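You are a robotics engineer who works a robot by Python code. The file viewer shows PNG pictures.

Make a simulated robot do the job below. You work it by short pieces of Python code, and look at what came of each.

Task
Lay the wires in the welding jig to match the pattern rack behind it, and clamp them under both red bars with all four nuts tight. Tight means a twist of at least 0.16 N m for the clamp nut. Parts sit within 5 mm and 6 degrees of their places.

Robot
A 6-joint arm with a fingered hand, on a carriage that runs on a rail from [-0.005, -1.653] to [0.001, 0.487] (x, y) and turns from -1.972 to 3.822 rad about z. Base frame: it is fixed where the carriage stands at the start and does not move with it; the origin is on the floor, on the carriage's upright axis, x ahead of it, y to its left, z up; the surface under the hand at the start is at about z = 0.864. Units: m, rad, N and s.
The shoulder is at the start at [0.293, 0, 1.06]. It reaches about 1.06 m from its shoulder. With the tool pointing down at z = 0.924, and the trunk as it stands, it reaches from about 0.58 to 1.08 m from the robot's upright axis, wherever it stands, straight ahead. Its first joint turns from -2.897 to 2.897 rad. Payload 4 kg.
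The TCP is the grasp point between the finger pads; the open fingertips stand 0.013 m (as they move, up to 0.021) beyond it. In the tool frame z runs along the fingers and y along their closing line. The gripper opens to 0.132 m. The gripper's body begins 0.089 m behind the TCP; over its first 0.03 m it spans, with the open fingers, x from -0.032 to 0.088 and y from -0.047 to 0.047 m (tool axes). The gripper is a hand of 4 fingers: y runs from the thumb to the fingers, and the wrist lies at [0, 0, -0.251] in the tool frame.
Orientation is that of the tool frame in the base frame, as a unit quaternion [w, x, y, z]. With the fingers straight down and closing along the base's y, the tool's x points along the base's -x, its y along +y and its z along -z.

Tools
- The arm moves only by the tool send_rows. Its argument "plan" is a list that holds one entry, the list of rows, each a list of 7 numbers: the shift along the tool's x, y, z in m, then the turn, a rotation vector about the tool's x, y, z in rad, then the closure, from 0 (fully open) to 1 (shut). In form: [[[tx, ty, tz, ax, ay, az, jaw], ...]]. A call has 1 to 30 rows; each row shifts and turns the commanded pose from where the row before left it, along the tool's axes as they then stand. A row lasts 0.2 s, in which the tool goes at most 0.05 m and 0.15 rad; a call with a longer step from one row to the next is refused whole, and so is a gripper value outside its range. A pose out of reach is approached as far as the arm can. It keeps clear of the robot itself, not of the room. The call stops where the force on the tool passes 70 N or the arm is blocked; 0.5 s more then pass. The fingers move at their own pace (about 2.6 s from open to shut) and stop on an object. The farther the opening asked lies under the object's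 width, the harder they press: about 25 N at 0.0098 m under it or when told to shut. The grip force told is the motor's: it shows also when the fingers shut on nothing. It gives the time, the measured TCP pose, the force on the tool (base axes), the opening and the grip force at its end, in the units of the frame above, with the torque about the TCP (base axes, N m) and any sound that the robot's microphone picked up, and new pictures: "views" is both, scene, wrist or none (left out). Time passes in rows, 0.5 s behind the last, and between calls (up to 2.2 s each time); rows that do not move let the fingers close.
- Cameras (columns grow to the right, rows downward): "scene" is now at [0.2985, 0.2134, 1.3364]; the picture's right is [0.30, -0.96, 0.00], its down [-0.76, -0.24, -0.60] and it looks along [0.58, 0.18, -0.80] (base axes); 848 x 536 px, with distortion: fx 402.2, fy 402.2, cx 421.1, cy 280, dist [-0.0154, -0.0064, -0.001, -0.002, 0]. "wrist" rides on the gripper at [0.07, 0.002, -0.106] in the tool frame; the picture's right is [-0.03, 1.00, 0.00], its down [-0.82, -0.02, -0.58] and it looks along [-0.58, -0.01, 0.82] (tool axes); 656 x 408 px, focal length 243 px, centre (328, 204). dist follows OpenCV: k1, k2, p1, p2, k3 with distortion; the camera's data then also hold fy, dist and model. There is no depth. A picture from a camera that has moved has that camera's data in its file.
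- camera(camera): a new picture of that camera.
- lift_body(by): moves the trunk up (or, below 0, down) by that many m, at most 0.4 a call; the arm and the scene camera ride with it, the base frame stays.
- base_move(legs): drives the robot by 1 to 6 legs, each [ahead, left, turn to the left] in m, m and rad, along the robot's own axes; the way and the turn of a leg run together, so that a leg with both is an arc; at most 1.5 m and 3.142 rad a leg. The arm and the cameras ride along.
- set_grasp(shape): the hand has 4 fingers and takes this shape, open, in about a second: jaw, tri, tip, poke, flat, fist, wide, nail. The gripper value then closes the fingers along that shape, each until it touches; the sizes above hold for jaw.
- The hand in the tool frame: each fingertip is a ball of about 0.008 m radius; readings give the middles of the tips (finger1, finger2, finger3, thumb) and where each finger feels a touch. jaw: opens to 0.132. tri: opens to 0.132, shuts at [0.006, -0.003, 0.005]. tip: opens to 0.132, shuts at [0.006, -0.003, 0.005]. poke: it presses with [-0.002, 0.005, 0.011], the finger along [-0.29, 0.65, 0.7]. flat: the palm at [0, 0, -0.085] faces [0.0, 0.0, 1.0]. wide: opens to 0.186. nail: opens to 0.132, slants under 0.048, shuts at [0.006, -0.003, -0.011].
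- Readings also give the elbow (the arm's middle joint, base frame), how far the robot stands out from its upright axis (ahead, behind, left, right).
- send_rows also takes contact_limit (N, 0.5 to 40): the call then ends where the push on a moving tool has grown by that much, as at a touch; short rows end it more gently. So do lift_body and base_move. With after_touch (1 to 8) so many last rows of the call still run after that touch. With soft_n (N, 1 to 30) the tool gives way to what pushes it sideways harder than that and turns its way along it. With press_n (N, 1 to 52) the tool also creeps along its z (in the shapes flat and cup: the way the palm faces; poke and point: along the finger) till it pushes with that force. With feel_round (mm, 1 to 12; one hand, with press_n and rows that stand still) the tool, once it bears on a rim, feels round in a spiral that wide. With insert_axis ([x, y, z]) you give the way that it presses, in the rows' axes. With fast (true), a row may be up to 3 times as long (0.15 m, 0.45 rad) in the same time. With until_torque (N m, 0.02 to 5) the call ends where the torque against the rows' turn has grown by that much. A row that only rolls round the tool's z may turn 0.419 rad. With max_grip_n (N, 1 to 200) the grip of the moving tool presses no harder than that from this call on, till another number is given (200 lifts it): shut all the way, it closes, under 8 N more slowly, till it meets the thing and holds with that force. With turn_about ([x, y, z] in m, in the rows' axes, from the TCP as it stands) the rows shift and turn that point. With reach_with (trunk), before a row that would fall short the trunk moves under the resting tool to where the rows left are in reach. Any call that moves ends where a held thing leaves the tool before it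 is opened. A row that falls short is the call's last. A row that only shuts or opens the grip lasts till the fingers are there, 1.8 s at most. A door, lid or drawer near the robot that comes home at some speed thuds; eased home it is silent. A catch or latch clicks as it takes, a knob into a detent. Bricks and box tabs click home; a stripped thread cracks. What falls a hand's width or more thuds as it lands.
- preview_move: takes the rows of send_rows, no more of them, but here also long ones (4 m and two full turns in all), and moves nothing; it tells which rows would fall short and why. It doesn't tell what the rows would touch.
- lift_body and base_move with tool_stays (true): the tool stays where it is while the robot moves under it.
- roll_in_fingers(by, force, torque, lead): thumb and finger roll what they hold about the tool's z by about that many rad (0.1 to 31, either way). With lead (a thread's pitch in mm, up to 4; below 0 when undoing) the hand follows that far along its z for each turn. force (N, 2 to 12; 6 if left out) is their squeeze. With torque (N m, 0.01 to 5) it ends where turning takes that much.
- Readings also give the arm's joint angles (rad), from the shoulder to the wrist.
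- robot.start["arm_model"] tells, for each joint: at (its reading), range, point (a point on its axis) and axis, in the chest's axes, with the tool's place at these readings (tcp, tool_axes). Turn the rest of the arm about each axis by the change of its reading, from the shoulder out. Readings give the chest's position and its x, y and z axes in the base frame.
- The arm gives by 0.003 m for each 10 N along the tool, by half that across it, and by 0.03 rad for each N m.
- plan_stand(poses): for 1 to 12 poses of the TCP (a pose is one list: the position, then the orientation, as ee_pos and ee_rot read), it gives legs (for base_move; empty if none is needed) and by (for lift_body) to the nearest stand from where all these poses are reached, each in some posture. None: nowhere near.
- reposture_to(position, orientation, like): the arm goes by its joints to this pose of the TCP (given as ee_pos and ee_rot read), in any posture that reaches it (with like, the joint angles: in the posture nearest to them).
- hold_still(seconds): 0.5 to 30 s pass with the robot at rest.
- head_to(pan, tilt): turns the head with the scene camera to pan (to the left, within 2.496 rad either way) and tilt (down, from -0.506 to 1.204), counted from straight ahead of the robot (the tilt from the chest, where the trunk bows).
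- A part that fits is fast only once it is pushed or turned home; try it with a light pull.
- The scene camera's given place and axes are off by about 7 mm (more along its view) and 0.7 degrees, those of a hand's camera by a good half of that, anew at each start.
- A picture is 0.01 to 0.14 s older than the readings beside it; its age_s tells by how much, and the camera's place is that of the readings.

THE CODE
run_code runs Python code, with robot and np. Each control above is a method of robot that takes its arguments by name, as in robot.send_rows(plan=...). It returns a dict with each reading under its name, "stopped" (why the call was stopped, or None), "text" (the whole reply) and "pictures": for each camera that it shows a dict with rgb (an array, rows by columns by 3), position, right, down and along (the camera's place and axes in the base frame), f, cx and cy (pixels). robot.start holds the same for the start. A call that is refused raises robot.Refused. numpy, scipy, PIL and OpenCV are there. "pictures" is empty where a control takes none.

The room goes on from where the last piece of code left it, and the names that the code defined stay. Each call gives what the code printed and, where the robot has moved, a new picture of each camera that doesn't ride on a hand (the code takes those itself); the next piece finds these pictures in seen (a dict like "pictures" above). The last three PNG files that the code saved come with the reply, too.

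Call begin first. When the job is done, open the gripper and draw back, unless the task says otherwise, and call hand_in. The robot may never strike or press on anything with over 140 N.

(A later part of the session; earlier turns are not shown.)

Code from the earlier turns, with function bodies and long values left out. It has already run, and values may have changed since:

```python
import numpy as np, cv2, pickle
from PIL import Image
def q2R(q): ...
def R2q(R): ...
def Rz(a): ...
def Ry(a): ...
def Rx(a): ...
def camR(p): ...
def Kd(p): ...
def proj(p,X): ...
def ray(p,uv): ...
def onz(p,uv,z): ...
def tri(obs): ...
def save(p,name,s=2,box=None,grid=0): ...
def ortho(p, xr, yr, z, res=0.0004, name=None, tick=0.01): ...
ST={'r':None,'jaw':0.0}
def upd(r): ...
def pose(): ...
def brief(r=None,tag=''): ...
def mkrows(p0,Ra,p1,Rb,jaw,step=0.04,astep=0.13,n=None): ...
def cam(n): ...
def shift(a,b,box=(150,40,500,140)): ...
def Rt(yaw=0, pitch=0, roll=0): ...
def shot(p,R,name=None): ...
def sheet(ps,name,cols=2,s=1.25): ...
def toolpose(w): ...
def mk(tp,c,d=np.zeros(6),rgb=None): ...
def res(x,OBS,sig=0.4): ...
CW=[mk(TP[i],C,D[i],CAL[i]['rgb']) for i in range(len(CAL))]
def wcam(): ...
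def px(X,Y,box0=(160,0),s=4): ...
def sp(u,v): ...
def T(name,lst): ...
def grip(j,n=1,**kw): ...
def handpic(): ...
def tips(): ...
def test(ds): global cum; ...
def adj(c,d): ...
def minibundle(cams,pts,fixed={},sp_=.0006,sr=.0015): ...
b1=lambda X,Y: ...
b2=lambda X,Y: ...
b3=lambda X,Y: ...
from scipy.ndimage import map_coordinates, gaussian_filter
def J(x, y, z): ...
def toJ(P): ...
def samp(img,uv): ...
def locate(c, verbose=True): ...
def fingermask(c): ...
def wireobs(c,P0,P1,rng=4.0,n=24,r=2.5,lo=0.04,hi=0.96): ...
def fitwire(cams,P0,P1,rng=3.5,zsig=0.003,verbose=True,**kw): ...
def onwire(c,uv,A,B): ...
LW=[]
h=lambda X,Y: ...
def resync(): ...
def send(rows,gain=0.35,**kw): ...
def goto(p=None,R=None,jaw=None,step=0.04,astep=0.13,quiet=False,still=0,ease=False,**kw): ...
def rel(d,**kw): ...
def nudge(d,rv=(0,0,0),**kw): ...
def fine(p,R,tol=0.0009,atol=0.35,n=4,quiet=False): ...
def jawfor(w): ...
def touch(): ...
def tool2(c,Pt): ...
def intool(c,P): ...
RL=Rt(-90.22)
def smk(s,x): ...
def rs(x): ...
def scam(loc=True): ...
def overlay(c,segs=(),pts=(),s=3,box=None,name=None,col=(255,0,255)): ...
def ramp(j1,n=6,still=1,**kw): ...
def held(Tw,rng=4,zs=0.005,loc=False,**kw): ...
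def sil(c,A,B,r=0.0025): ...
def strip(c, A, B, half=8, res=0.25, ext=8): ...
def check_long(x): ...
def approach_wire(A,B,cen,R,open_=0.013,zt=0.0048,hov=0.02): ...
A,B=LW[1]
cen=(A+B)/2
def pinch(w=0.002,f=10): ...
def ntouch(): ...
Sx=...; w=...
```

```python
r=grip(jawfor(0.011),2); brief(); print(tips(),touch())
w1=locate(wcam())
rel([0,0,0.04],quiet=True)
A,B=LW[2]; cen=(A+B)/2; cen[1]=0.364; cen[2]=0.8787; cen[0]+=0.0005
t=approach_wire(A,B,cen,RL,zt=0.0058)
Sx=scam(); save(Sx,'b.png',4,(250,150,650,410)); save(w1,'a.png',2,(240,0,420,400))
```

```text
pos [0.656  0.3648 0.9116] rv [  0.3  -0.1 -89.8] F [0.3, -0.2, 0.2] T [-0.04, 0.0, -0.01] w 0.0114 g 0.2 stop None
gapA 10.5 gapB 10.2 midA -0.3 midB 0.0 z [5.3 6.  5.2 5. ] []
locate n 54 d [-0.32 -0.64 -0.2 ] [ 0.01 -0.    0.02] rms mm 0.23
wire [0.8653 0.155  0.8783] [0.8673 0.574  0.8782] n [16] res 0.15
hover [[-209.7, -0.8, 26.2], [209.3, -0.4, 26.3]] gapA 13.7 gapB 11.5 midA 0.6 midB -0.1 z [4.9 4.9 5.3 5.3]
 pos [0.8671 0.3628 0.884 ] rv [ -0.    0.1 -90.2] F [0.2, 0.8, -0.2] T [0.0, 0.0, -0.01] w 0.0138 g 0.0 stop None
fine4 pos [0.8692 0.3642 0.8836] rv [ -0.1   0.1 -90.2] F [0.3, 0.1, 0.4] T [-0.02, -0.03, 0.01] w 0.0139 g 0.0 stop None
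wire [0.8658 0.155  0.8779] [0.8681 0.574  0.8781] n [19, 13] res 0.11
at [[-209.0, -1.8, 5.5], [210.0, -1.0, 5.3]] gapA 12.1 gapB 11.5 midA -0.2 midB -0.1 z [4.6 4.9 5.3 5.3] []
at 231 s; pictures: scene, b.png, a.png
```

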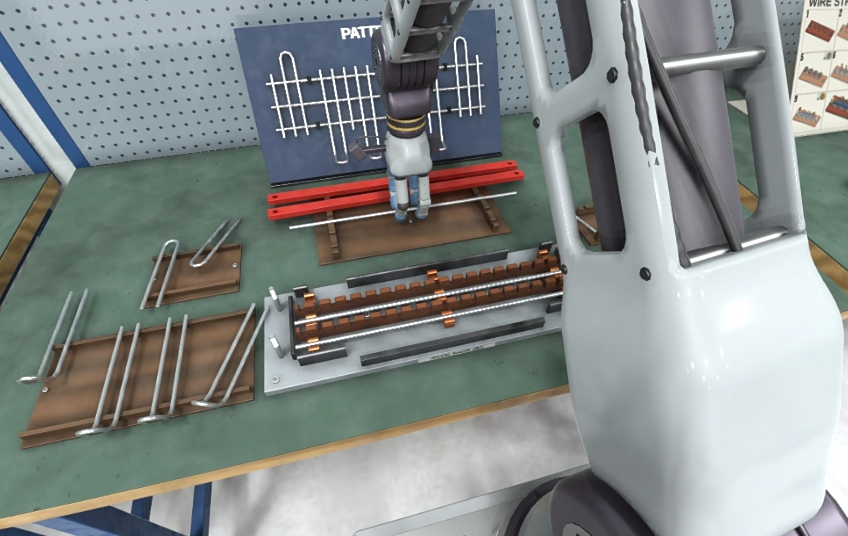

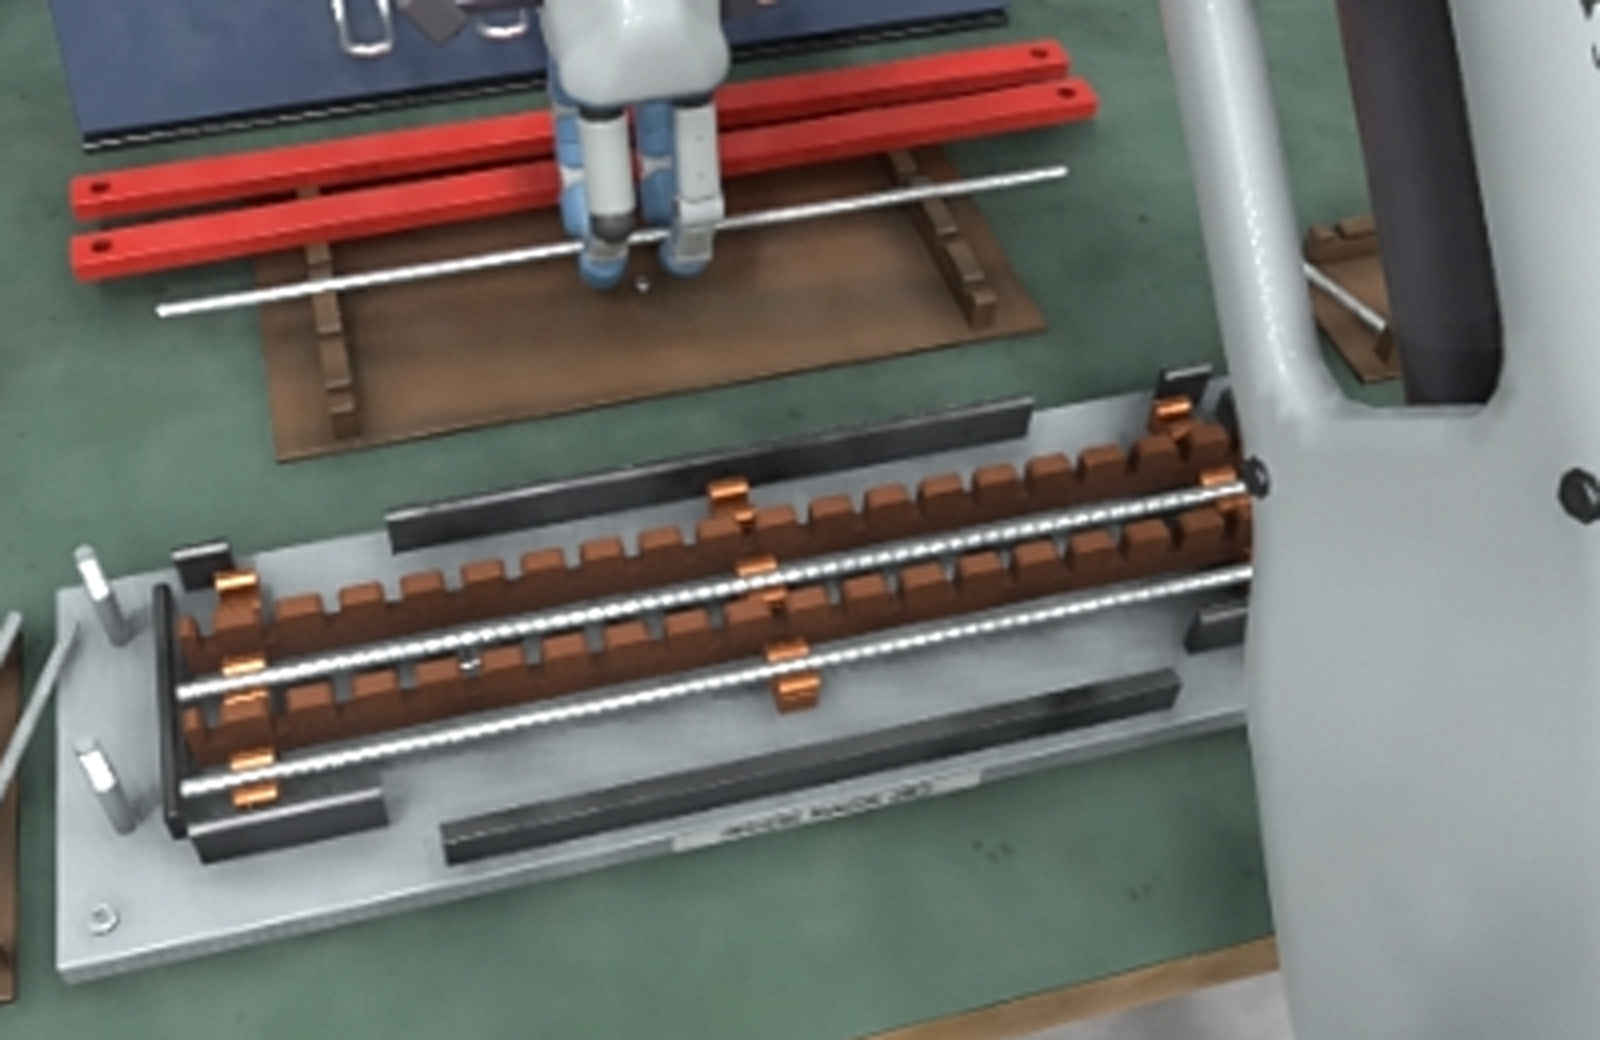

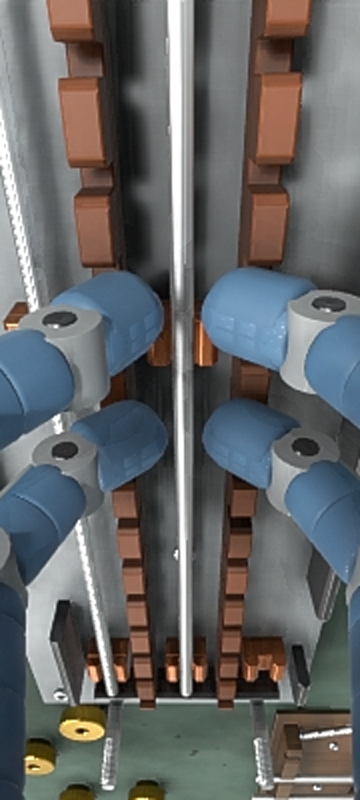

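```python
nudge([-0.0014,0,0.0003])
Sx=scam(); w=wcam(); a,b=fitwire([Sx,w],A,B,zsig=0.001); print(np.round(intool(w,[a,b])*1e3,1))
pinch()
if ntouch()==4:
    rel([0,0,0.065],step=0.01,ease=True); print(touch())
    goto(J(40,0.3,0.949),Rt(-90.15+0.2),step=0.025,ease=True)
    goto(J(40,0.3,0.910),None,step=0.01,ease=True,still=2); print(touch())
    w,Sx=check_long(40)
```

```text
pos [0.8666 0.3646 0.8839] rv [ -0.1   0.1 -90.2] F [-0.2, 1.0, 0.3] T [0.01, 0.01, 0.0] w 0.0139 g 0.0 stop None
wire [0.8651 0.155  0.8786] [0.8675 0.574  0.8786] n [19, 16] res 0.17
[[-209.    -0.8    5.3]
 [ 210.     0.3    4.9]]
 pos [0.8664 0.3646 0.8836] rv [ -0.1   0.1 -90.2] F [0.5, 1.0, 0.2] T [0.01, 0.01, 0.04] w 0.004 g 9.8 stop None
gapA 1.2 gapB 1.0 midA -0.7 midB -0.9 z [4.9 5.  5.1 3.9] ['touch: [[0.0177, 0.0014, 0.0046], [-0.0172, 0.0021, 0.0051], [-0.018, -0.0043, 0.0055], [0.0168, -0.0043, 0.0046]]']
 pos [0.8671 0.3653 0.9503] rv [ -0.1   0.1 -90.2] F [-0.5, 0.1, -1.2] T [0.01, -0.01, 0.0] w 0.004 g 10.1 stop None
['touch: [[0.0174, 0.0016, 0.0052], [-0.0189, 0.0018, 0.0046], [-0.0188, -0.0038, 0.0052], [0.018, -0.0039, 0.0036]]']
 pos [0.6953 0.3665 0.9481] rv [ -0.1   0.1 -90.2] F [0.0, 0.5, -1.0] T [0.02, 0.01, 0.01] w 0.004 g 9.6 stop None
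 pos [0.6955 0.3663 0.9104] rv [ -0.   -0.3 -90.2] F [-0.7, 0.6, -1.0] T [0.03, 0.0, -0.02] w 0.0039 g 9.7 stop None
['touch: [[0.0177, 0.0037, 0.0048], [-0.0178, 0.003, 0.0053], [-0.018, -0.0031, 0.0051], [0.0185, -0.0034, 0.0046]]']
locate n 32 d [-1.1   0.59  0.02] [ 0.    0.01 -0.  ] rms mm 0.31
locate n 55 d [-1.04 -0.73  0.11] [-0.    0.    0.01] rms mm 0.20
tool in jig [ 38.8   0.3 910.7]
z of ends if x is right 0.9023 0.9051
at 240 s; pictures: scene, b.png, a.png
```

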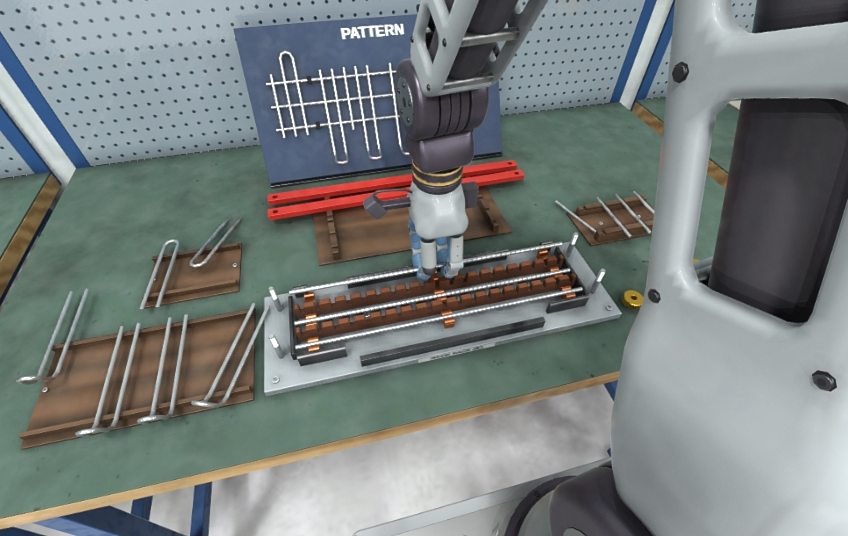

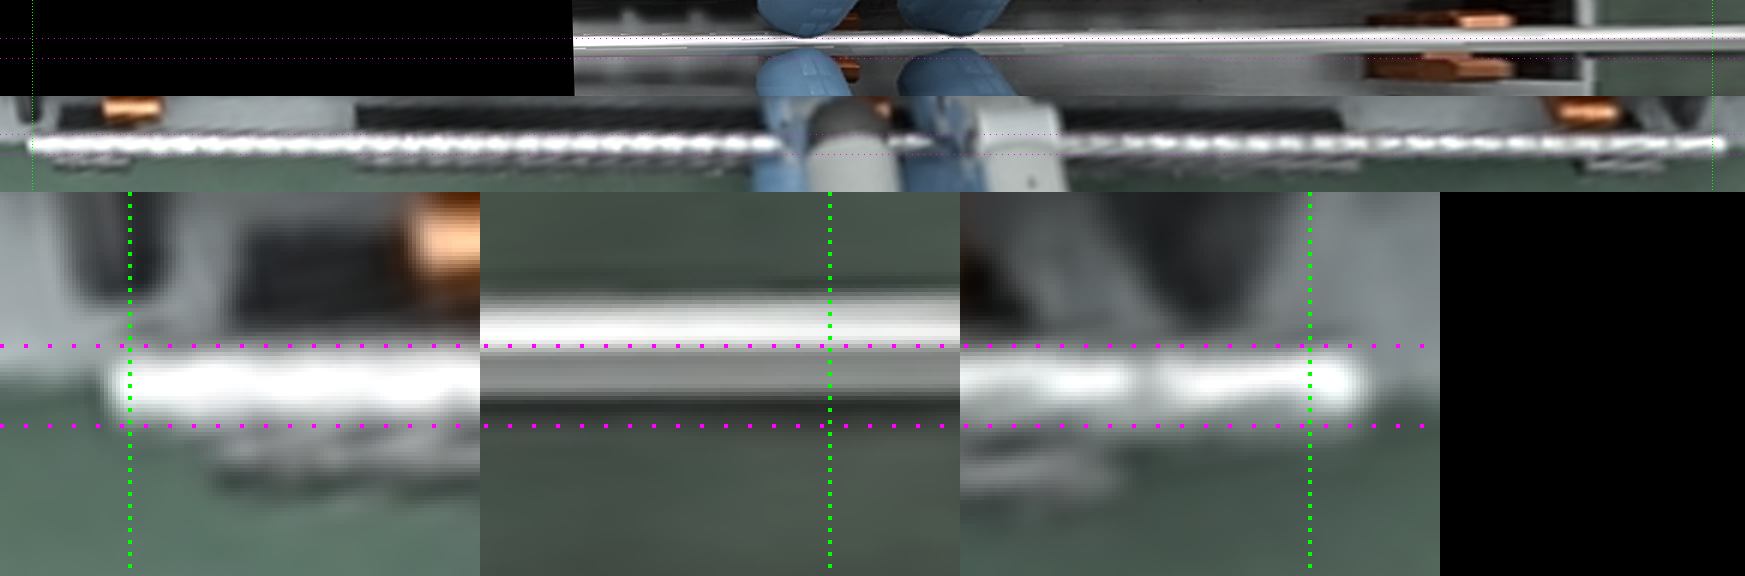

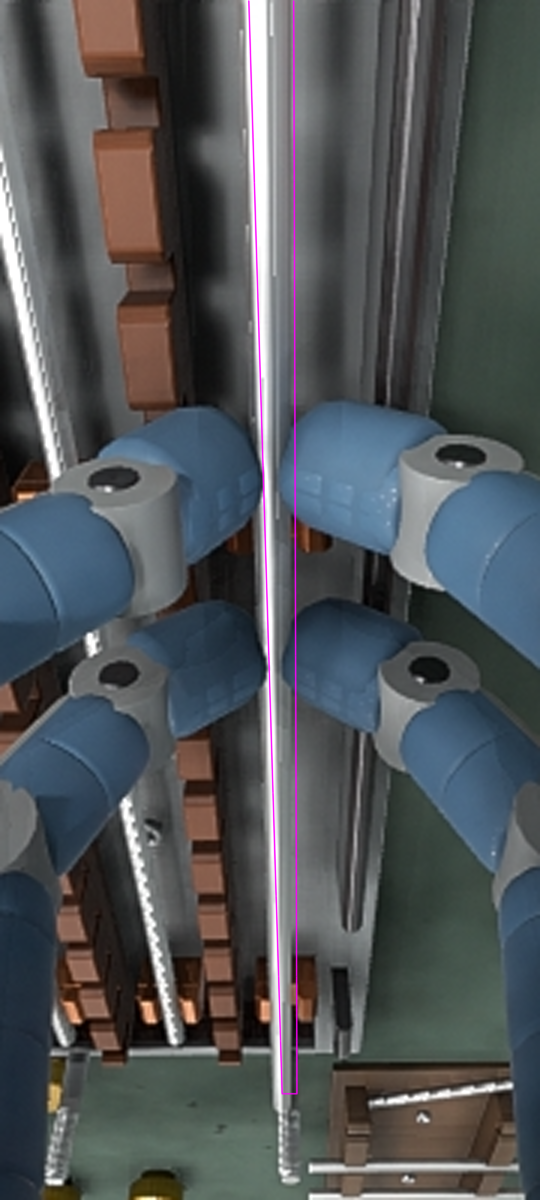

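```python
nudge([0.0013,0,-0.0005],(0,0,np.radians(0.35)),still=1); print(touch())
w,Sx=check_long(40)
```

```text
pos [0.6966 0.3641 0.9112] rv [  0.3  -0.4 -89.8] F [0.6, 0.1, -1.0] T [-0.01, 0.0, -0.03] w 0.0039 g 10.7 stop None
['touch: [[0.0179, 0.0025, 0.0052], [-0.0179, 0.0026, 0.0053], [-0.0186, -0.0032, 0.0051], [0.0171, -0.0029, 0.005]]']
locate n 34 d [-1.04  0.49  0.1 ] [0.   0.   0.01] rms mm 0.30
locate n 57 d [-1.43  0.76 -0.18] [ 0.01 -0.    0.02] rms mm 0.22
tool in jig [ 39.7  -0.  910.5]
z of ends if x is right 0.9057 0.9038
at 240 s; pictures: scene, b.png, a.png
```

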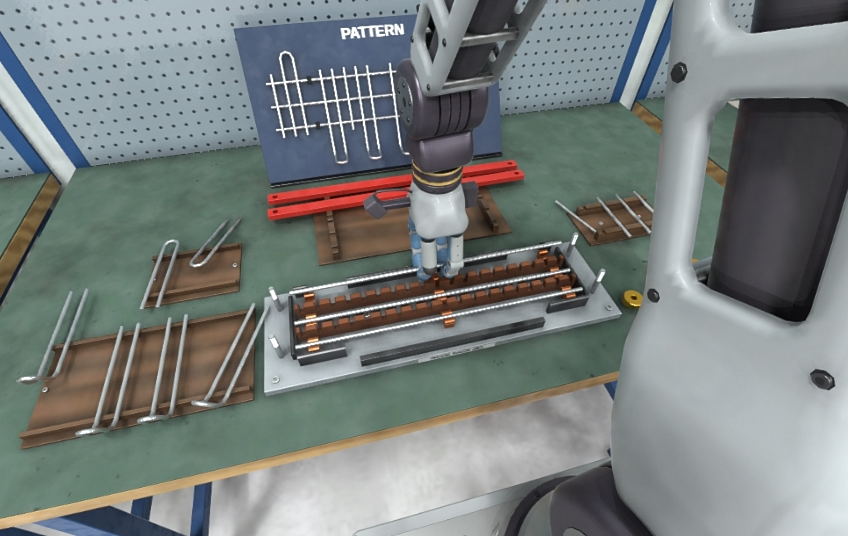

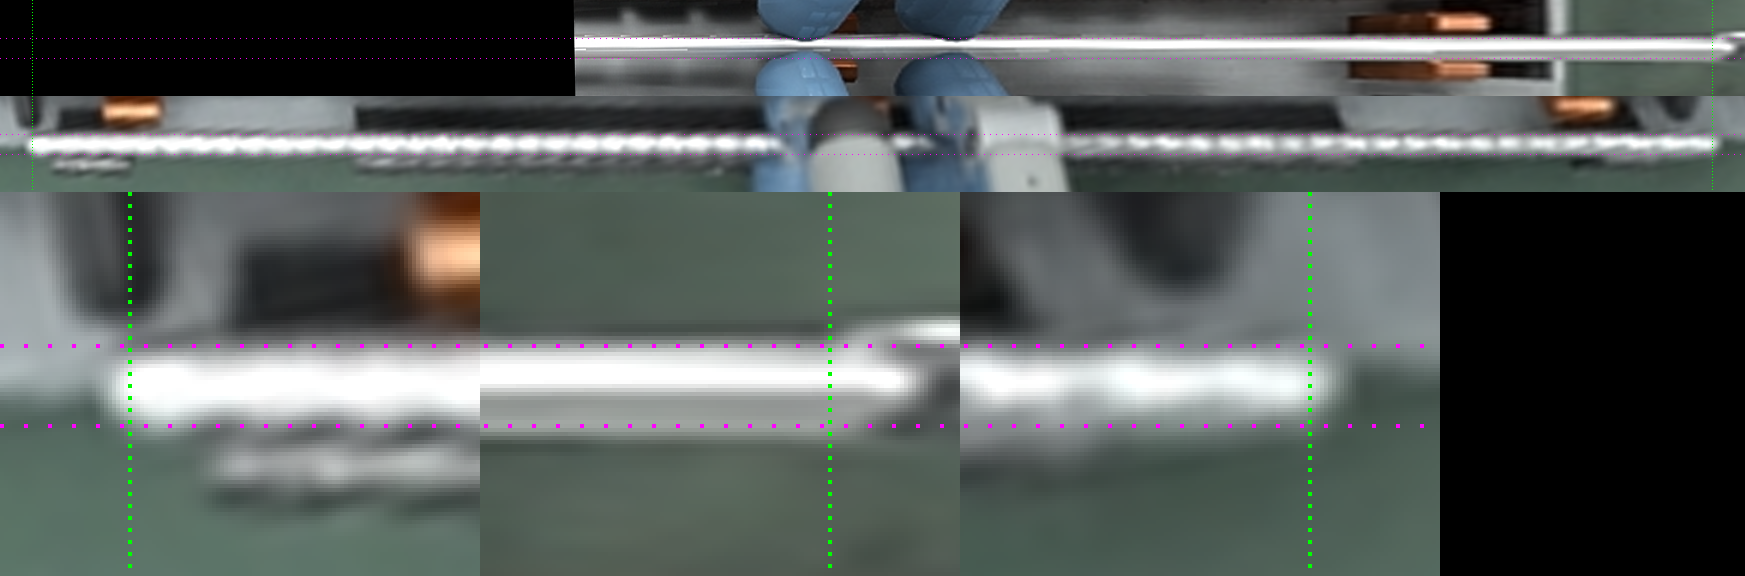

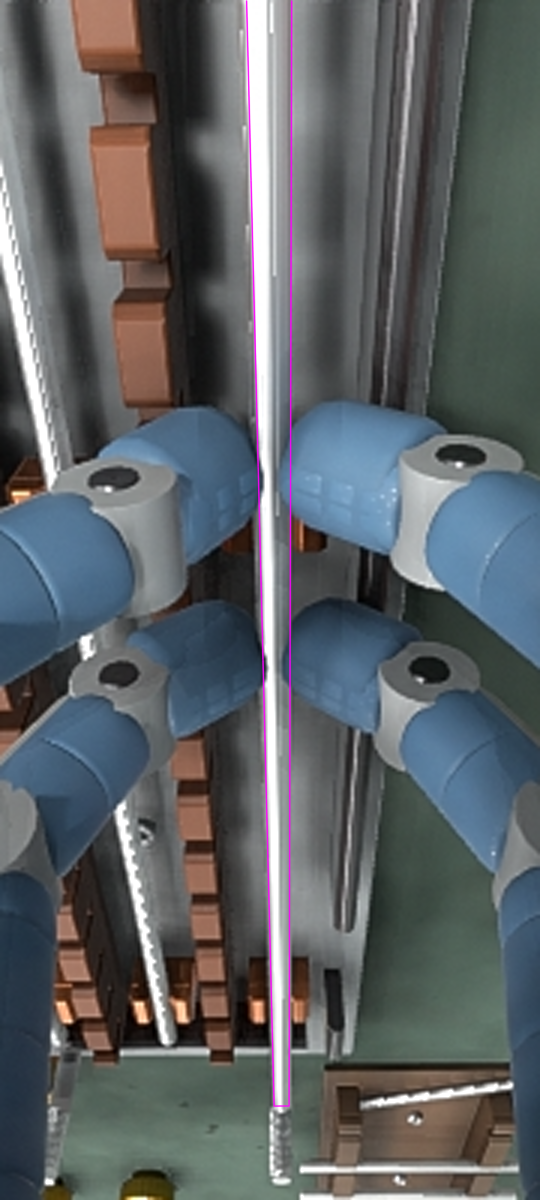

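```python
r=grip(jawfor(0.011),2); brief(); print(tips(),touch())
rel([0,0,0.07],quiet=True)
goto([0.67,0.365,1.0],Rt(0),jaw=0,still=3,quiet=True)
V1=locate(wcam())
goto([0.68,0.18,0.97],Rt(0),quiet=True,still=1); V2=locate(wcam())
goto([0.80,0.04,0.95],Rt(0),quiet=True,still=1); V3=wcam()
goto([0.78,0.02,0.95],Rt(-90),quiet=True,still=1); V4=wcam()
goto([0.78,0.14,0.95],Rt(-90),quiet=True,still=1); V5=wcam()
save(V1,'a.png',2.5,(0,0,656,220)); sheet([V2,V3,V4,V5],'b.png')
for x in (-40,0,40):
    A,B=fitwire([V1,V2,w1,w][:3 if x<40 else 2],J(x,-210,.884),J(x,210,.884),zsig=0.003,verbose=False); print(np.round(toJ(np.array([A,B])),1).tolist())
```

```text
pos [0.6967 0.3641 0.9112] rv [  0.3  -0.4 -89.8] F [0.5, -0.4, 0.5] T [-0.01, 0.0, 0.01] w 0.0105 g 0.1 stop None
gapA 10.7 gapB 10.3 midA -0.4 midB 0.3 z [4.8 5.3 4.8 4.6] []
locate n 309 d [-0.21 -0.87  0.34] [ 0.01 -0.03  0.02] rms mm 0.17
locate n 150 d [-0.08 -0.42 -0.19] [-0.01 -0.   -0.01] rms mm 0.15
[[-39.3, -210.0, 886.9], [-39.1, 210.0, 884.0]]
[[-0.2, -210.0, 885.6], [0.4, 210.0, 883.4]]
[[40.0, -210.0, 884.2], [40.0, 210.0, 884.2]]
at 253 s; pictures: scene, a.png, b.png
```

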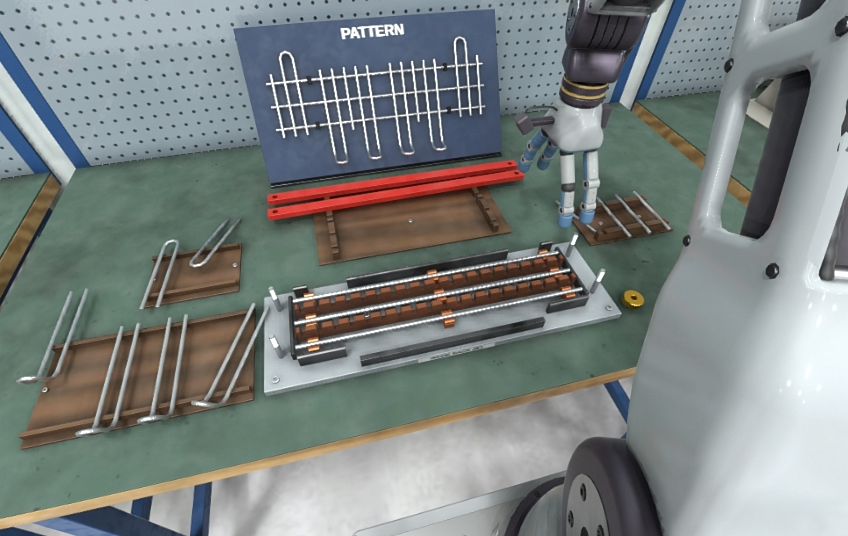

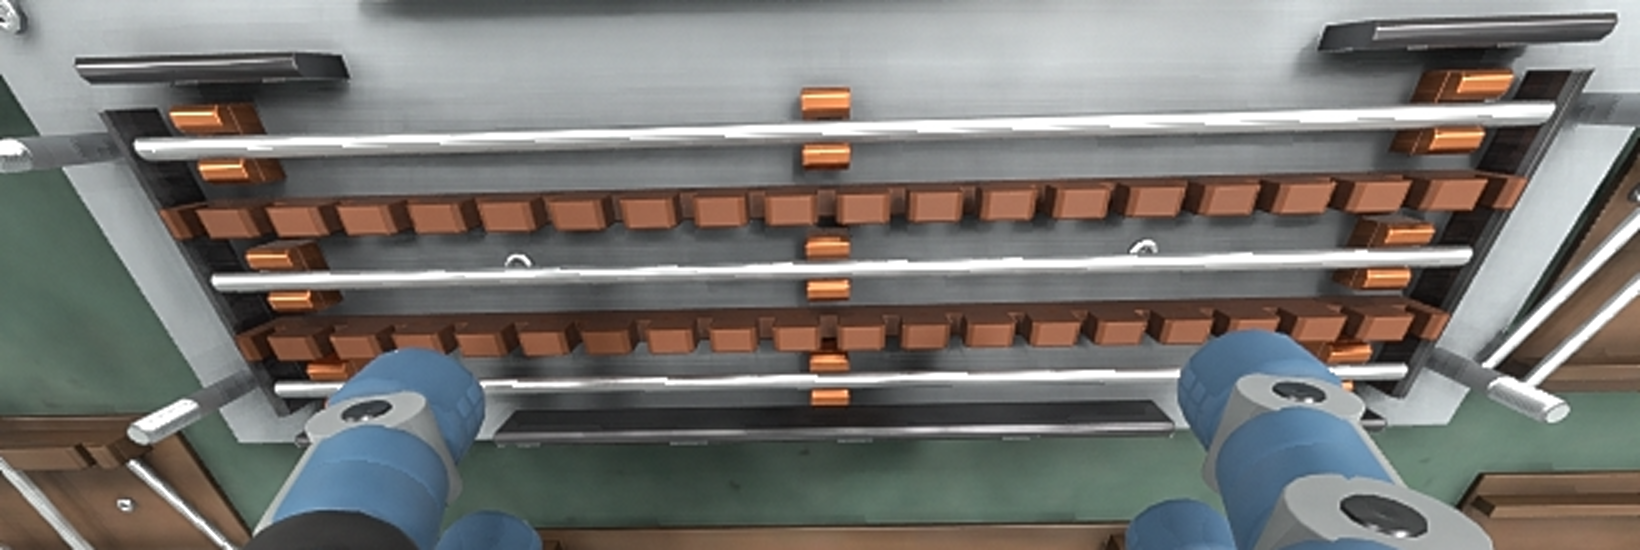

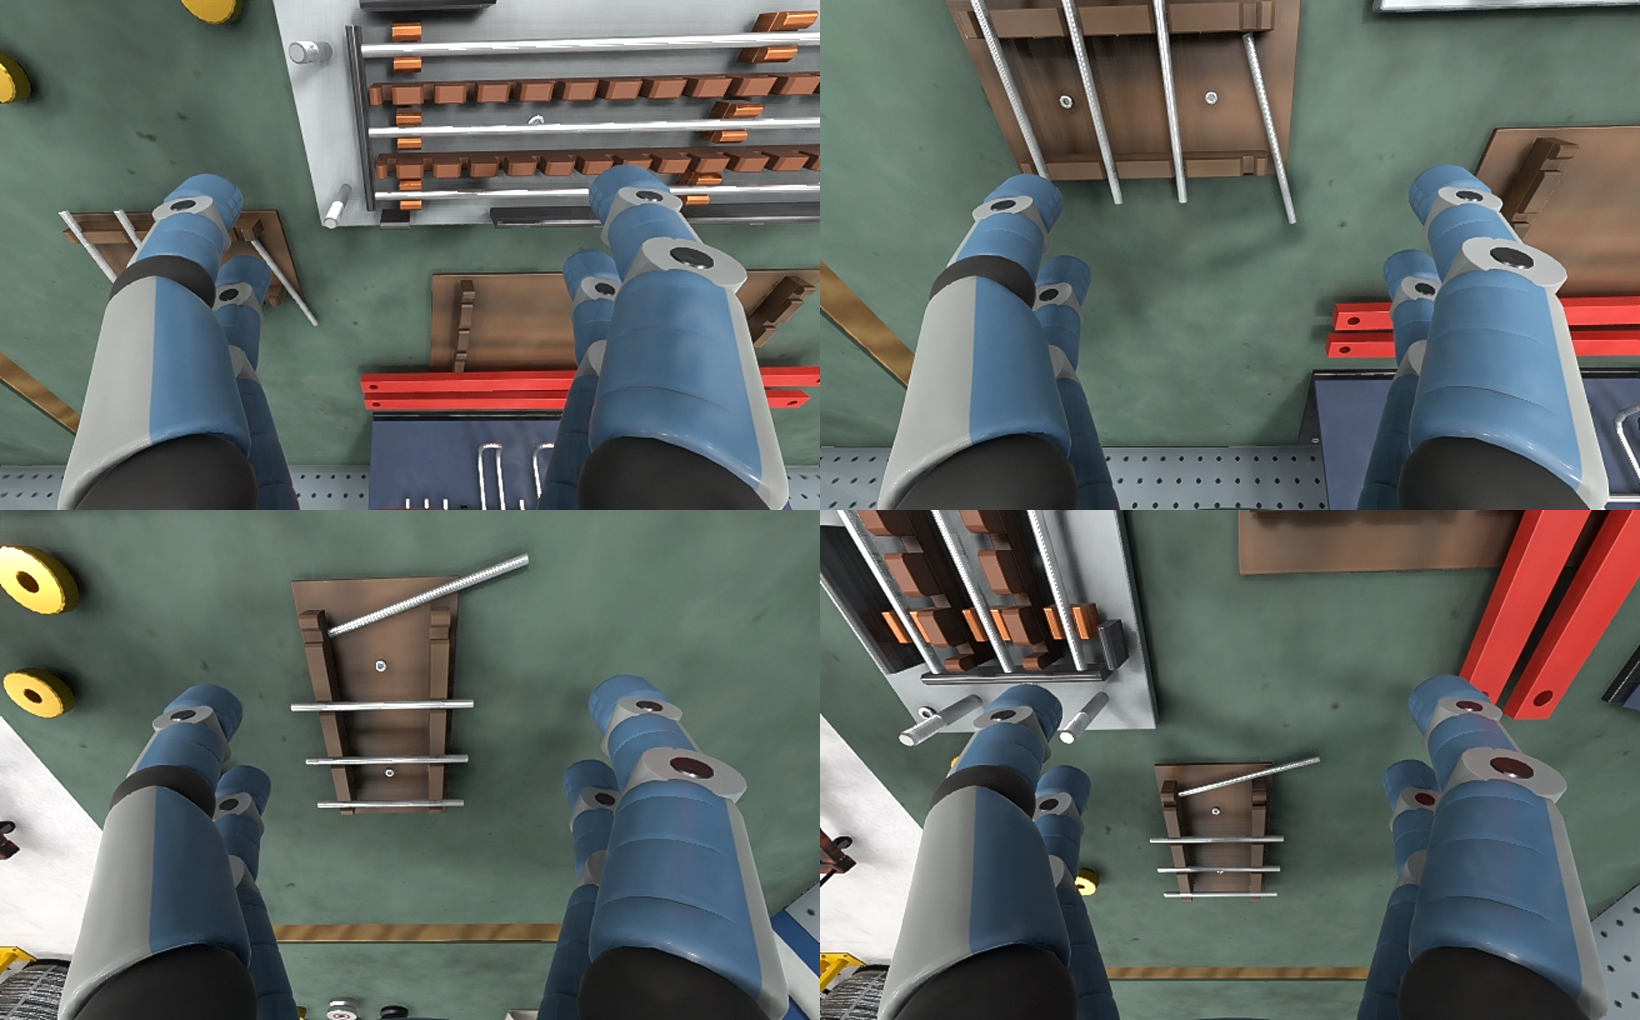

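```python
cs=[V3,V4,V5,CW[7],CW[8],CW[12],CW[10],CW[6]]
SW=[fitwire(cs,[0.705,y,0.878],[0.815,y-0.0015,0.878]) for y in (0.0101,-0.0295,-0.0695)]
SW.append(fitwire(cs,[0.7315,0.050,0.866],[0.837,0.081,0.866]))
o=[ortho(c,(0.69,0.85),(-0.085,0.10),z,res=0.00025,tick=0.005) for c,z in [(V4,0.878),(CW[7],0.878),(V4,0.8655),(V3,0.8655)]]
Image.fromarray(np.vstack([np.hstack(o[:2]),np.hstack(o[2:])])).save('a.png')
```

```text
wire [0.705  0.0097 0.8777] [0.815  0.0094 0.8777] n [21, 24, 22, 24, 24, 23, 24, 19] res 0.38
wire [ 0.705  -0.0304  0.8776] [ 0.815  -0.0307  0.8776] n [21, 24, 23, 24, 24, 24, 16, 14] res 0.35
wire [ 0.705  -0.0704  0.8779] [ 0.815  -0.0709  0.8774] n [17, 24, 24, 24, 24, 24, 4] res 0.27
wire [0.7318 0.0489 0.8666] [0.837  0.081  0.8663] n [24, 24, 24, 24, 24, 14, 17, 24] res 0.24
at 253 s; pictures: a.png
```

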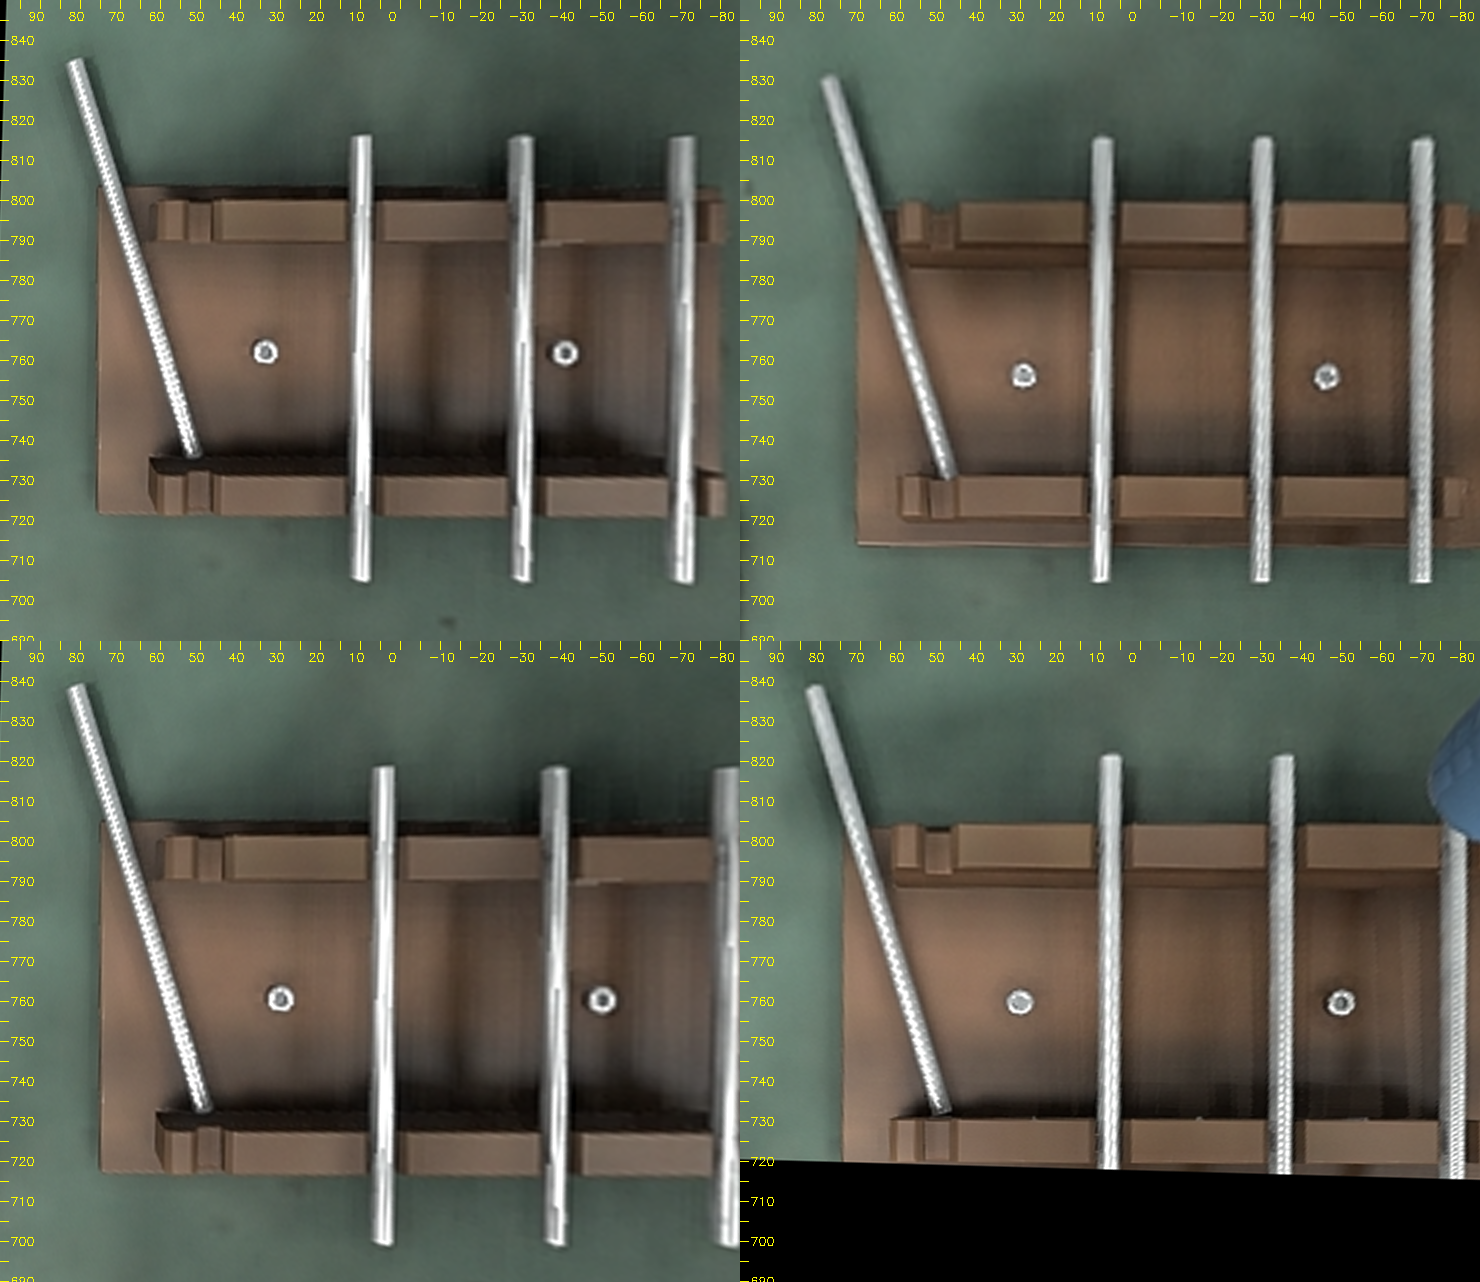

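```python
upd(robot.head_to(pan=-0.45,tilt=0.9))
RS=Rt(-0.2)
def approach_wire(A,B,cen,R,open_=0.013,zt=0.0056,hov=0.02,scene=False):
    cen=np.array(cen,float)
    goto(cen+[0,0,0.075],R,jaw=jawfor(open_),ease=True,quiet=True,still=2)
    while abs(ST['r']['gripper_width']-open_)>0.004: grip(jawfor(open_),1)
    goto(cen+[0,0,zt+hov],R,ease=True,quiet=True); fine(cen+[0,0,zt+hov],R,quiet=True)
    w=wcam(); a,b=fitwire([w],A,B,zsig=0.0001); t=intool(w,[a,b]); print('hover',np.round(t*1e3,1).tolist(),tips())
    if abs(t[:,1].mean())>0.003: print('OFF'); return None,w
    r=goto(cen+[0,0,zt],R,step=0.005,contact_limit=4)
    fine(cen+[0,0,zt],R,tol=0.0007,n=6)
    w=wcam(); a,b=fitwire([w],A,B,zsig=0.0001); t=intool(w,[a,b]); print('at',np.round(t*1e3,1).tolist(),tips(),touch())
    return t,w
goto([0.76,0.05,0.98],Rt(-45),jaw=0.5,quiet=True)
A,B=SW[0]; t,w=approach_wire(A,B,[0.7603,0.0096,0.8777],RS); save(w,'a.png',2)
```

```text
wire [0.705  0.0099 0.8777] [0.815  0.0093 0.8777] n [22] res 0.04
hover [[54.8, -0.6, 26.3], [-55.2, -1.0, 26.3]] gapA 14.0 gapB 12.3 midA 0.4 midB 0.9 z [5.3 5.  4.9 6.3]
 pos [0.7595 0.0103 0.8838] rv [-0.1  0.  -0.1] F [-0.2, -0.1, -1.2] T [0.0, -0.02, 0.07] w 0.0117 g 0.0 stop None
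fine5 pos [0.7615 0.0083 0.883 ] rv [ 0.1  0.  -0.2] F [-0.3, -0.4, 0.1] T [0.02, 0.0, 0.01] w 0.0117 g 0.0 stop None
wire [0.705  0.0101 0.8777] [0.815  0.0096 0.8777] n [19] res 0.03
at [[55.9, 1.2, 5.6], [-54.1, 1.0, 5.6]] gapA 14.0 gapB 12.3 midA 0.4 midB 0.9 z [5.3 5.  4.9 6.3] []
at 265 s; pictures: scene, a.png
```

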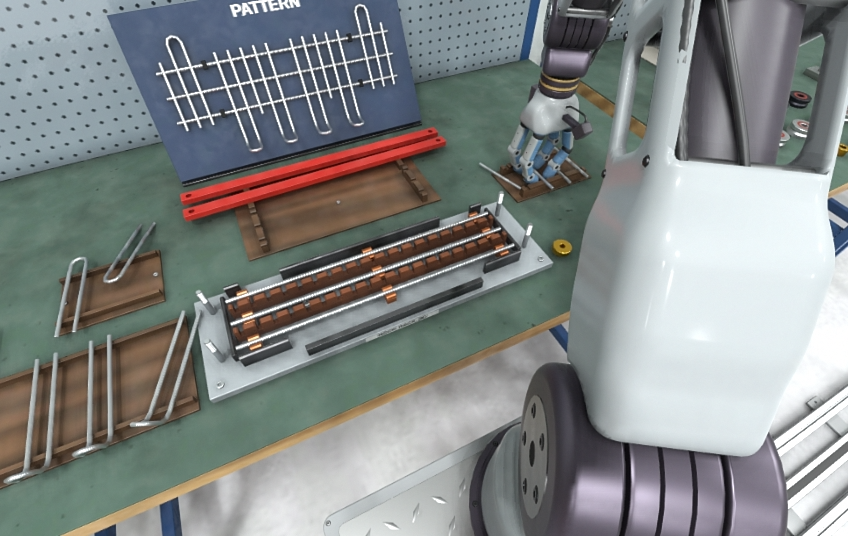

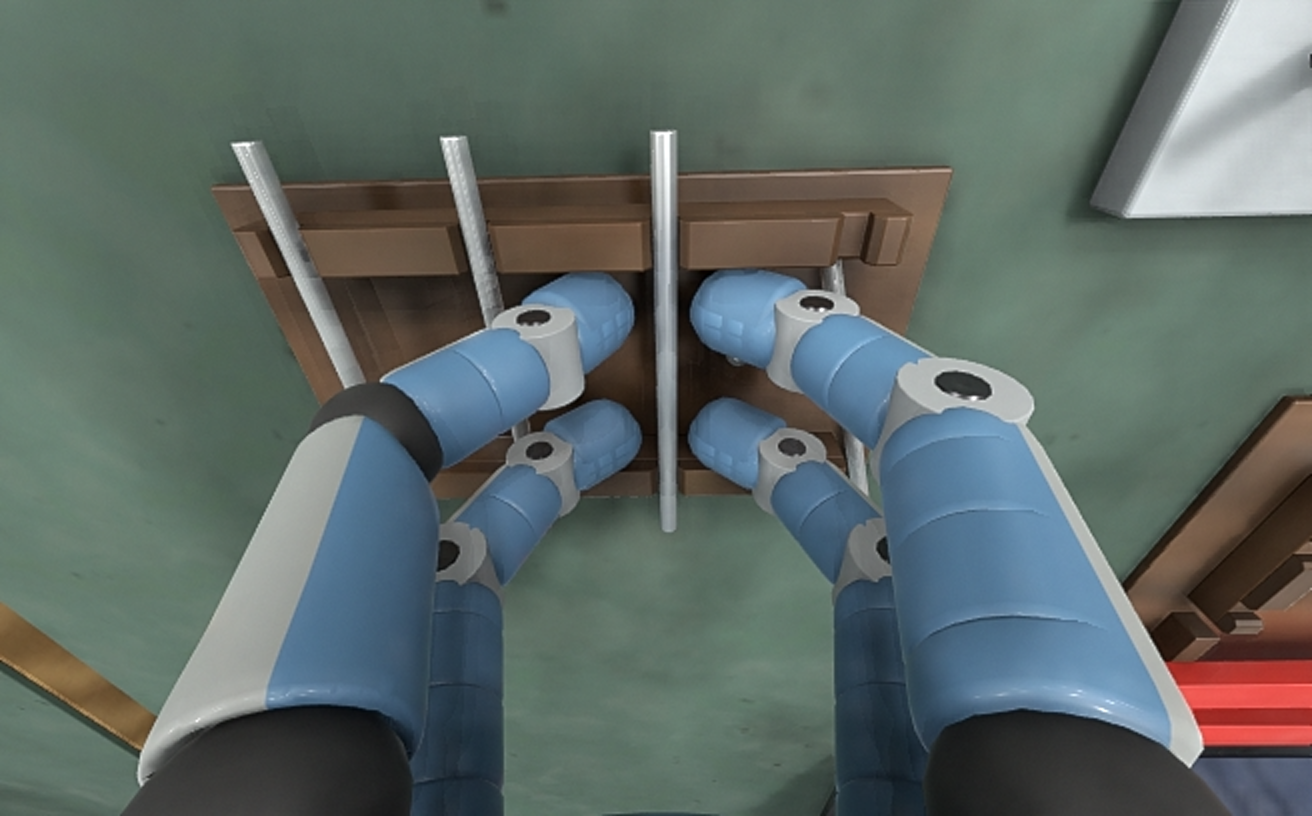

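```python
nudge([0,0.0008,0],quiet=True)
pinch(0.002,8)
def touchpts():
    t=touch()
    if not t: return []
    s=t[0].split(':',1)[1].replace('-,','None,').replace(' -]',' None]'); return eval(s)
def endpos(c,A,B,which=0,r=8):
    # where the wire ends along its axis near A (0) or B (1), by the brightness step
    a=(B-A)/np.linalg.norm(B-A); E=(A,B)[which]; d=a*(1 if which else -1)
    ts=np.arange(-r,r,0.1); n=np.cross(a,E-c['position']); n/=np.linalg.norm(n)
    im=gaussian_filter(c['rgb'].min(2).astype(np.float32),0.5)
    pr=np.mean([samp(im,proj(c,E+d*ts[:,None]*1e-3+n*o*1e-3)) for o in (-1,0,1)],0)
    g=pr[:-10]-pr[10:]; j=g.argmax(); return E+d*ts[j+5]*1e-3,g[j]
def inhand(Tw):
    w=wcam(); tp=[t for t in touchpts() if t]; 
    z=np.mean([t[2] for t in tp]) if tp else 0.005
    Tw=np.array(Tw); Tw[:,2]=z; P=tool2(w,Tw); A,B=fitwire([w],P[0],P[1],zsig=0.0001,verbose=False)
    E,g=endpos(w,A,B,0); d=E-A; T=intool(w,[A+d,B+d]); print('in hand',np.round(T*1e3,1).tolist(),'step',round(g)); return T,w
if ntouch()==4:
    rel([0,0,0.07],step=0.01,ease=True); print(touch())
    Tw,w=inhand(t); overlay(w,sil(w,*tool2(w,Tw)),[],3,(230,30,430,300),'a.png')
```

```text
pos [0.7616 0.008  0.8828] rv [ 0.1  0.  -0.2] F [0.5, 0.6, 0.3] T [0.02, 0.02, 0.03] w 0.0002 g 7.6 stop None
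gapA -7.7 gapB -6.9 midA 0.3 midB 0.6 z [4.2 3.1 3.3 3.9] []
at 267 s; pictures: scene
```

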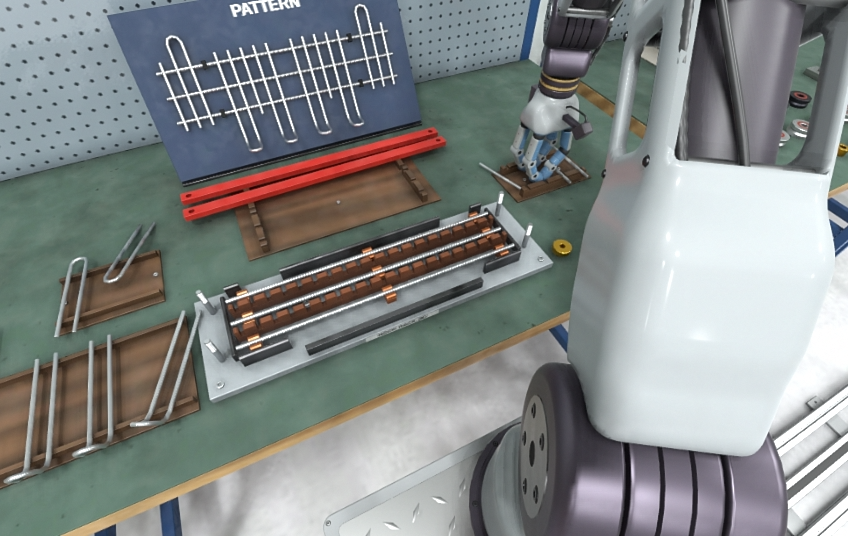

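```python
w=wcam(); save(w,'a.png',2); Sx=scam(); save(Sx,'b.png',8,(470,120,620,220))
```

```text
at 267 s; pictures: a.png, b.png
```

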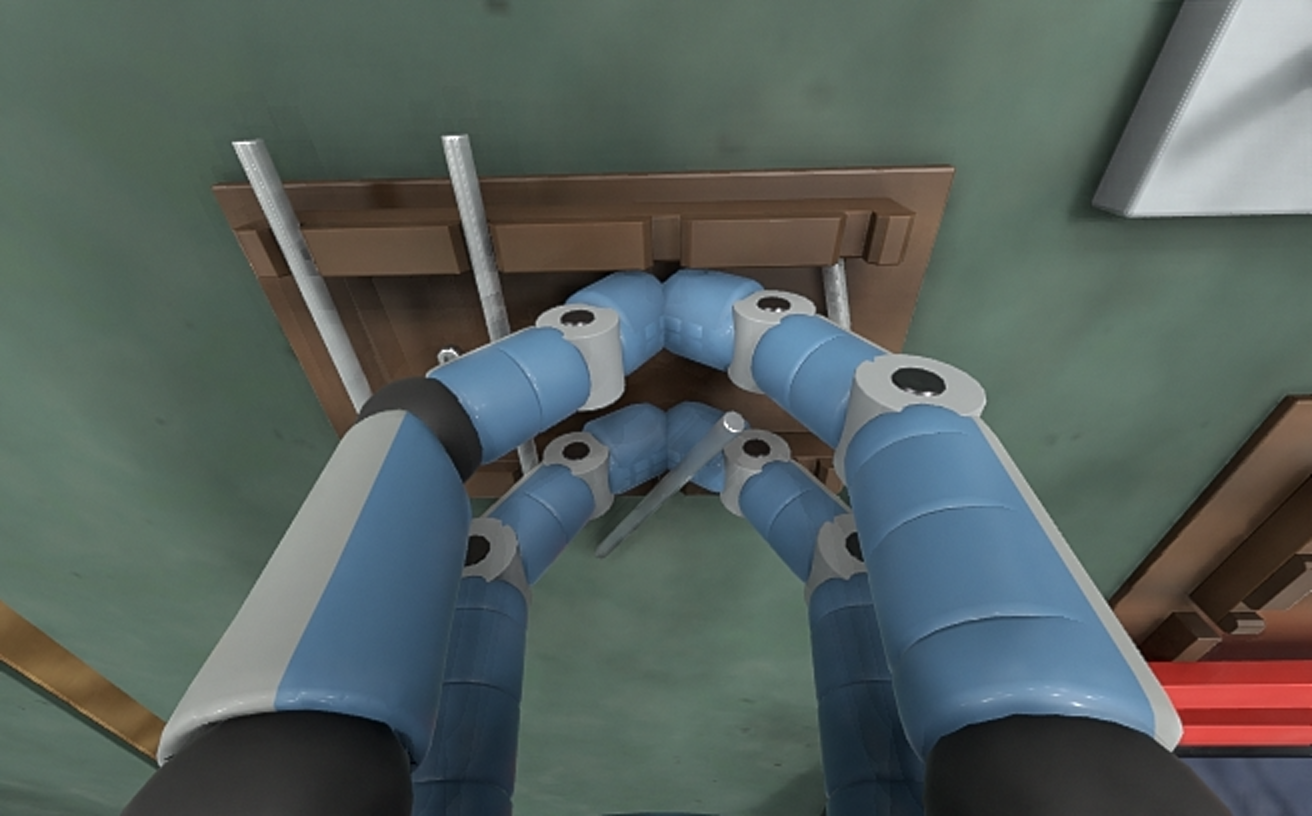

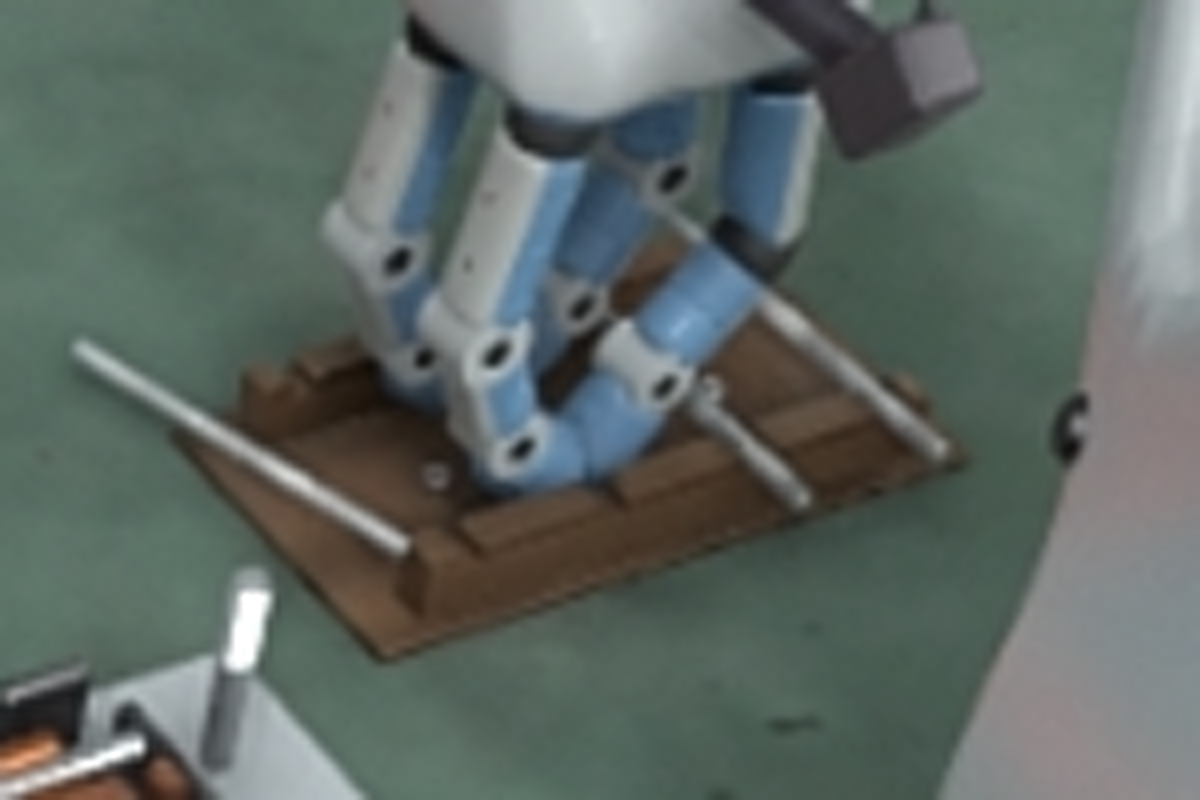

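```python
Lo=onz(w,h(602,553),0.8625)[0]; v=ray(w,h(733,423))[0]
o=w['position']-Lo; b=o@v; disc=b*b-(o@o-0.11**2); 
for t_ in (-b-np.sqrt(disc),-b+np.sqrt(disc)): print(Lo,w['position']+v*t_,np.round(intool(w,[Lo,w['position']+v*t_])*1e3,1))
Up=w['position']+v*(-b-np.sqrt(disc))
overlay(w,sil(w,Lo,Up),[],5,(260,170,420,300),'a.png'); overlay(Sx,sil(Sx,Lo,Up),[],8,(470,120,620,220),'b.png')
```

```text
[ 0.8473 -0.0163  0.8625] [0.7538 0.0227 0.9054] [[-86.3 -24.6  20.6]
 [  7.3  14.1 -22.2]]
[ 0.8473 -0.0163  0.8625] [0.8547 0.0451 0.7715] [[-86.3 -24.6  20.6]
 [-93.6  36.7 111.6]]
at 267 s; pictures: a.png, b.png
```

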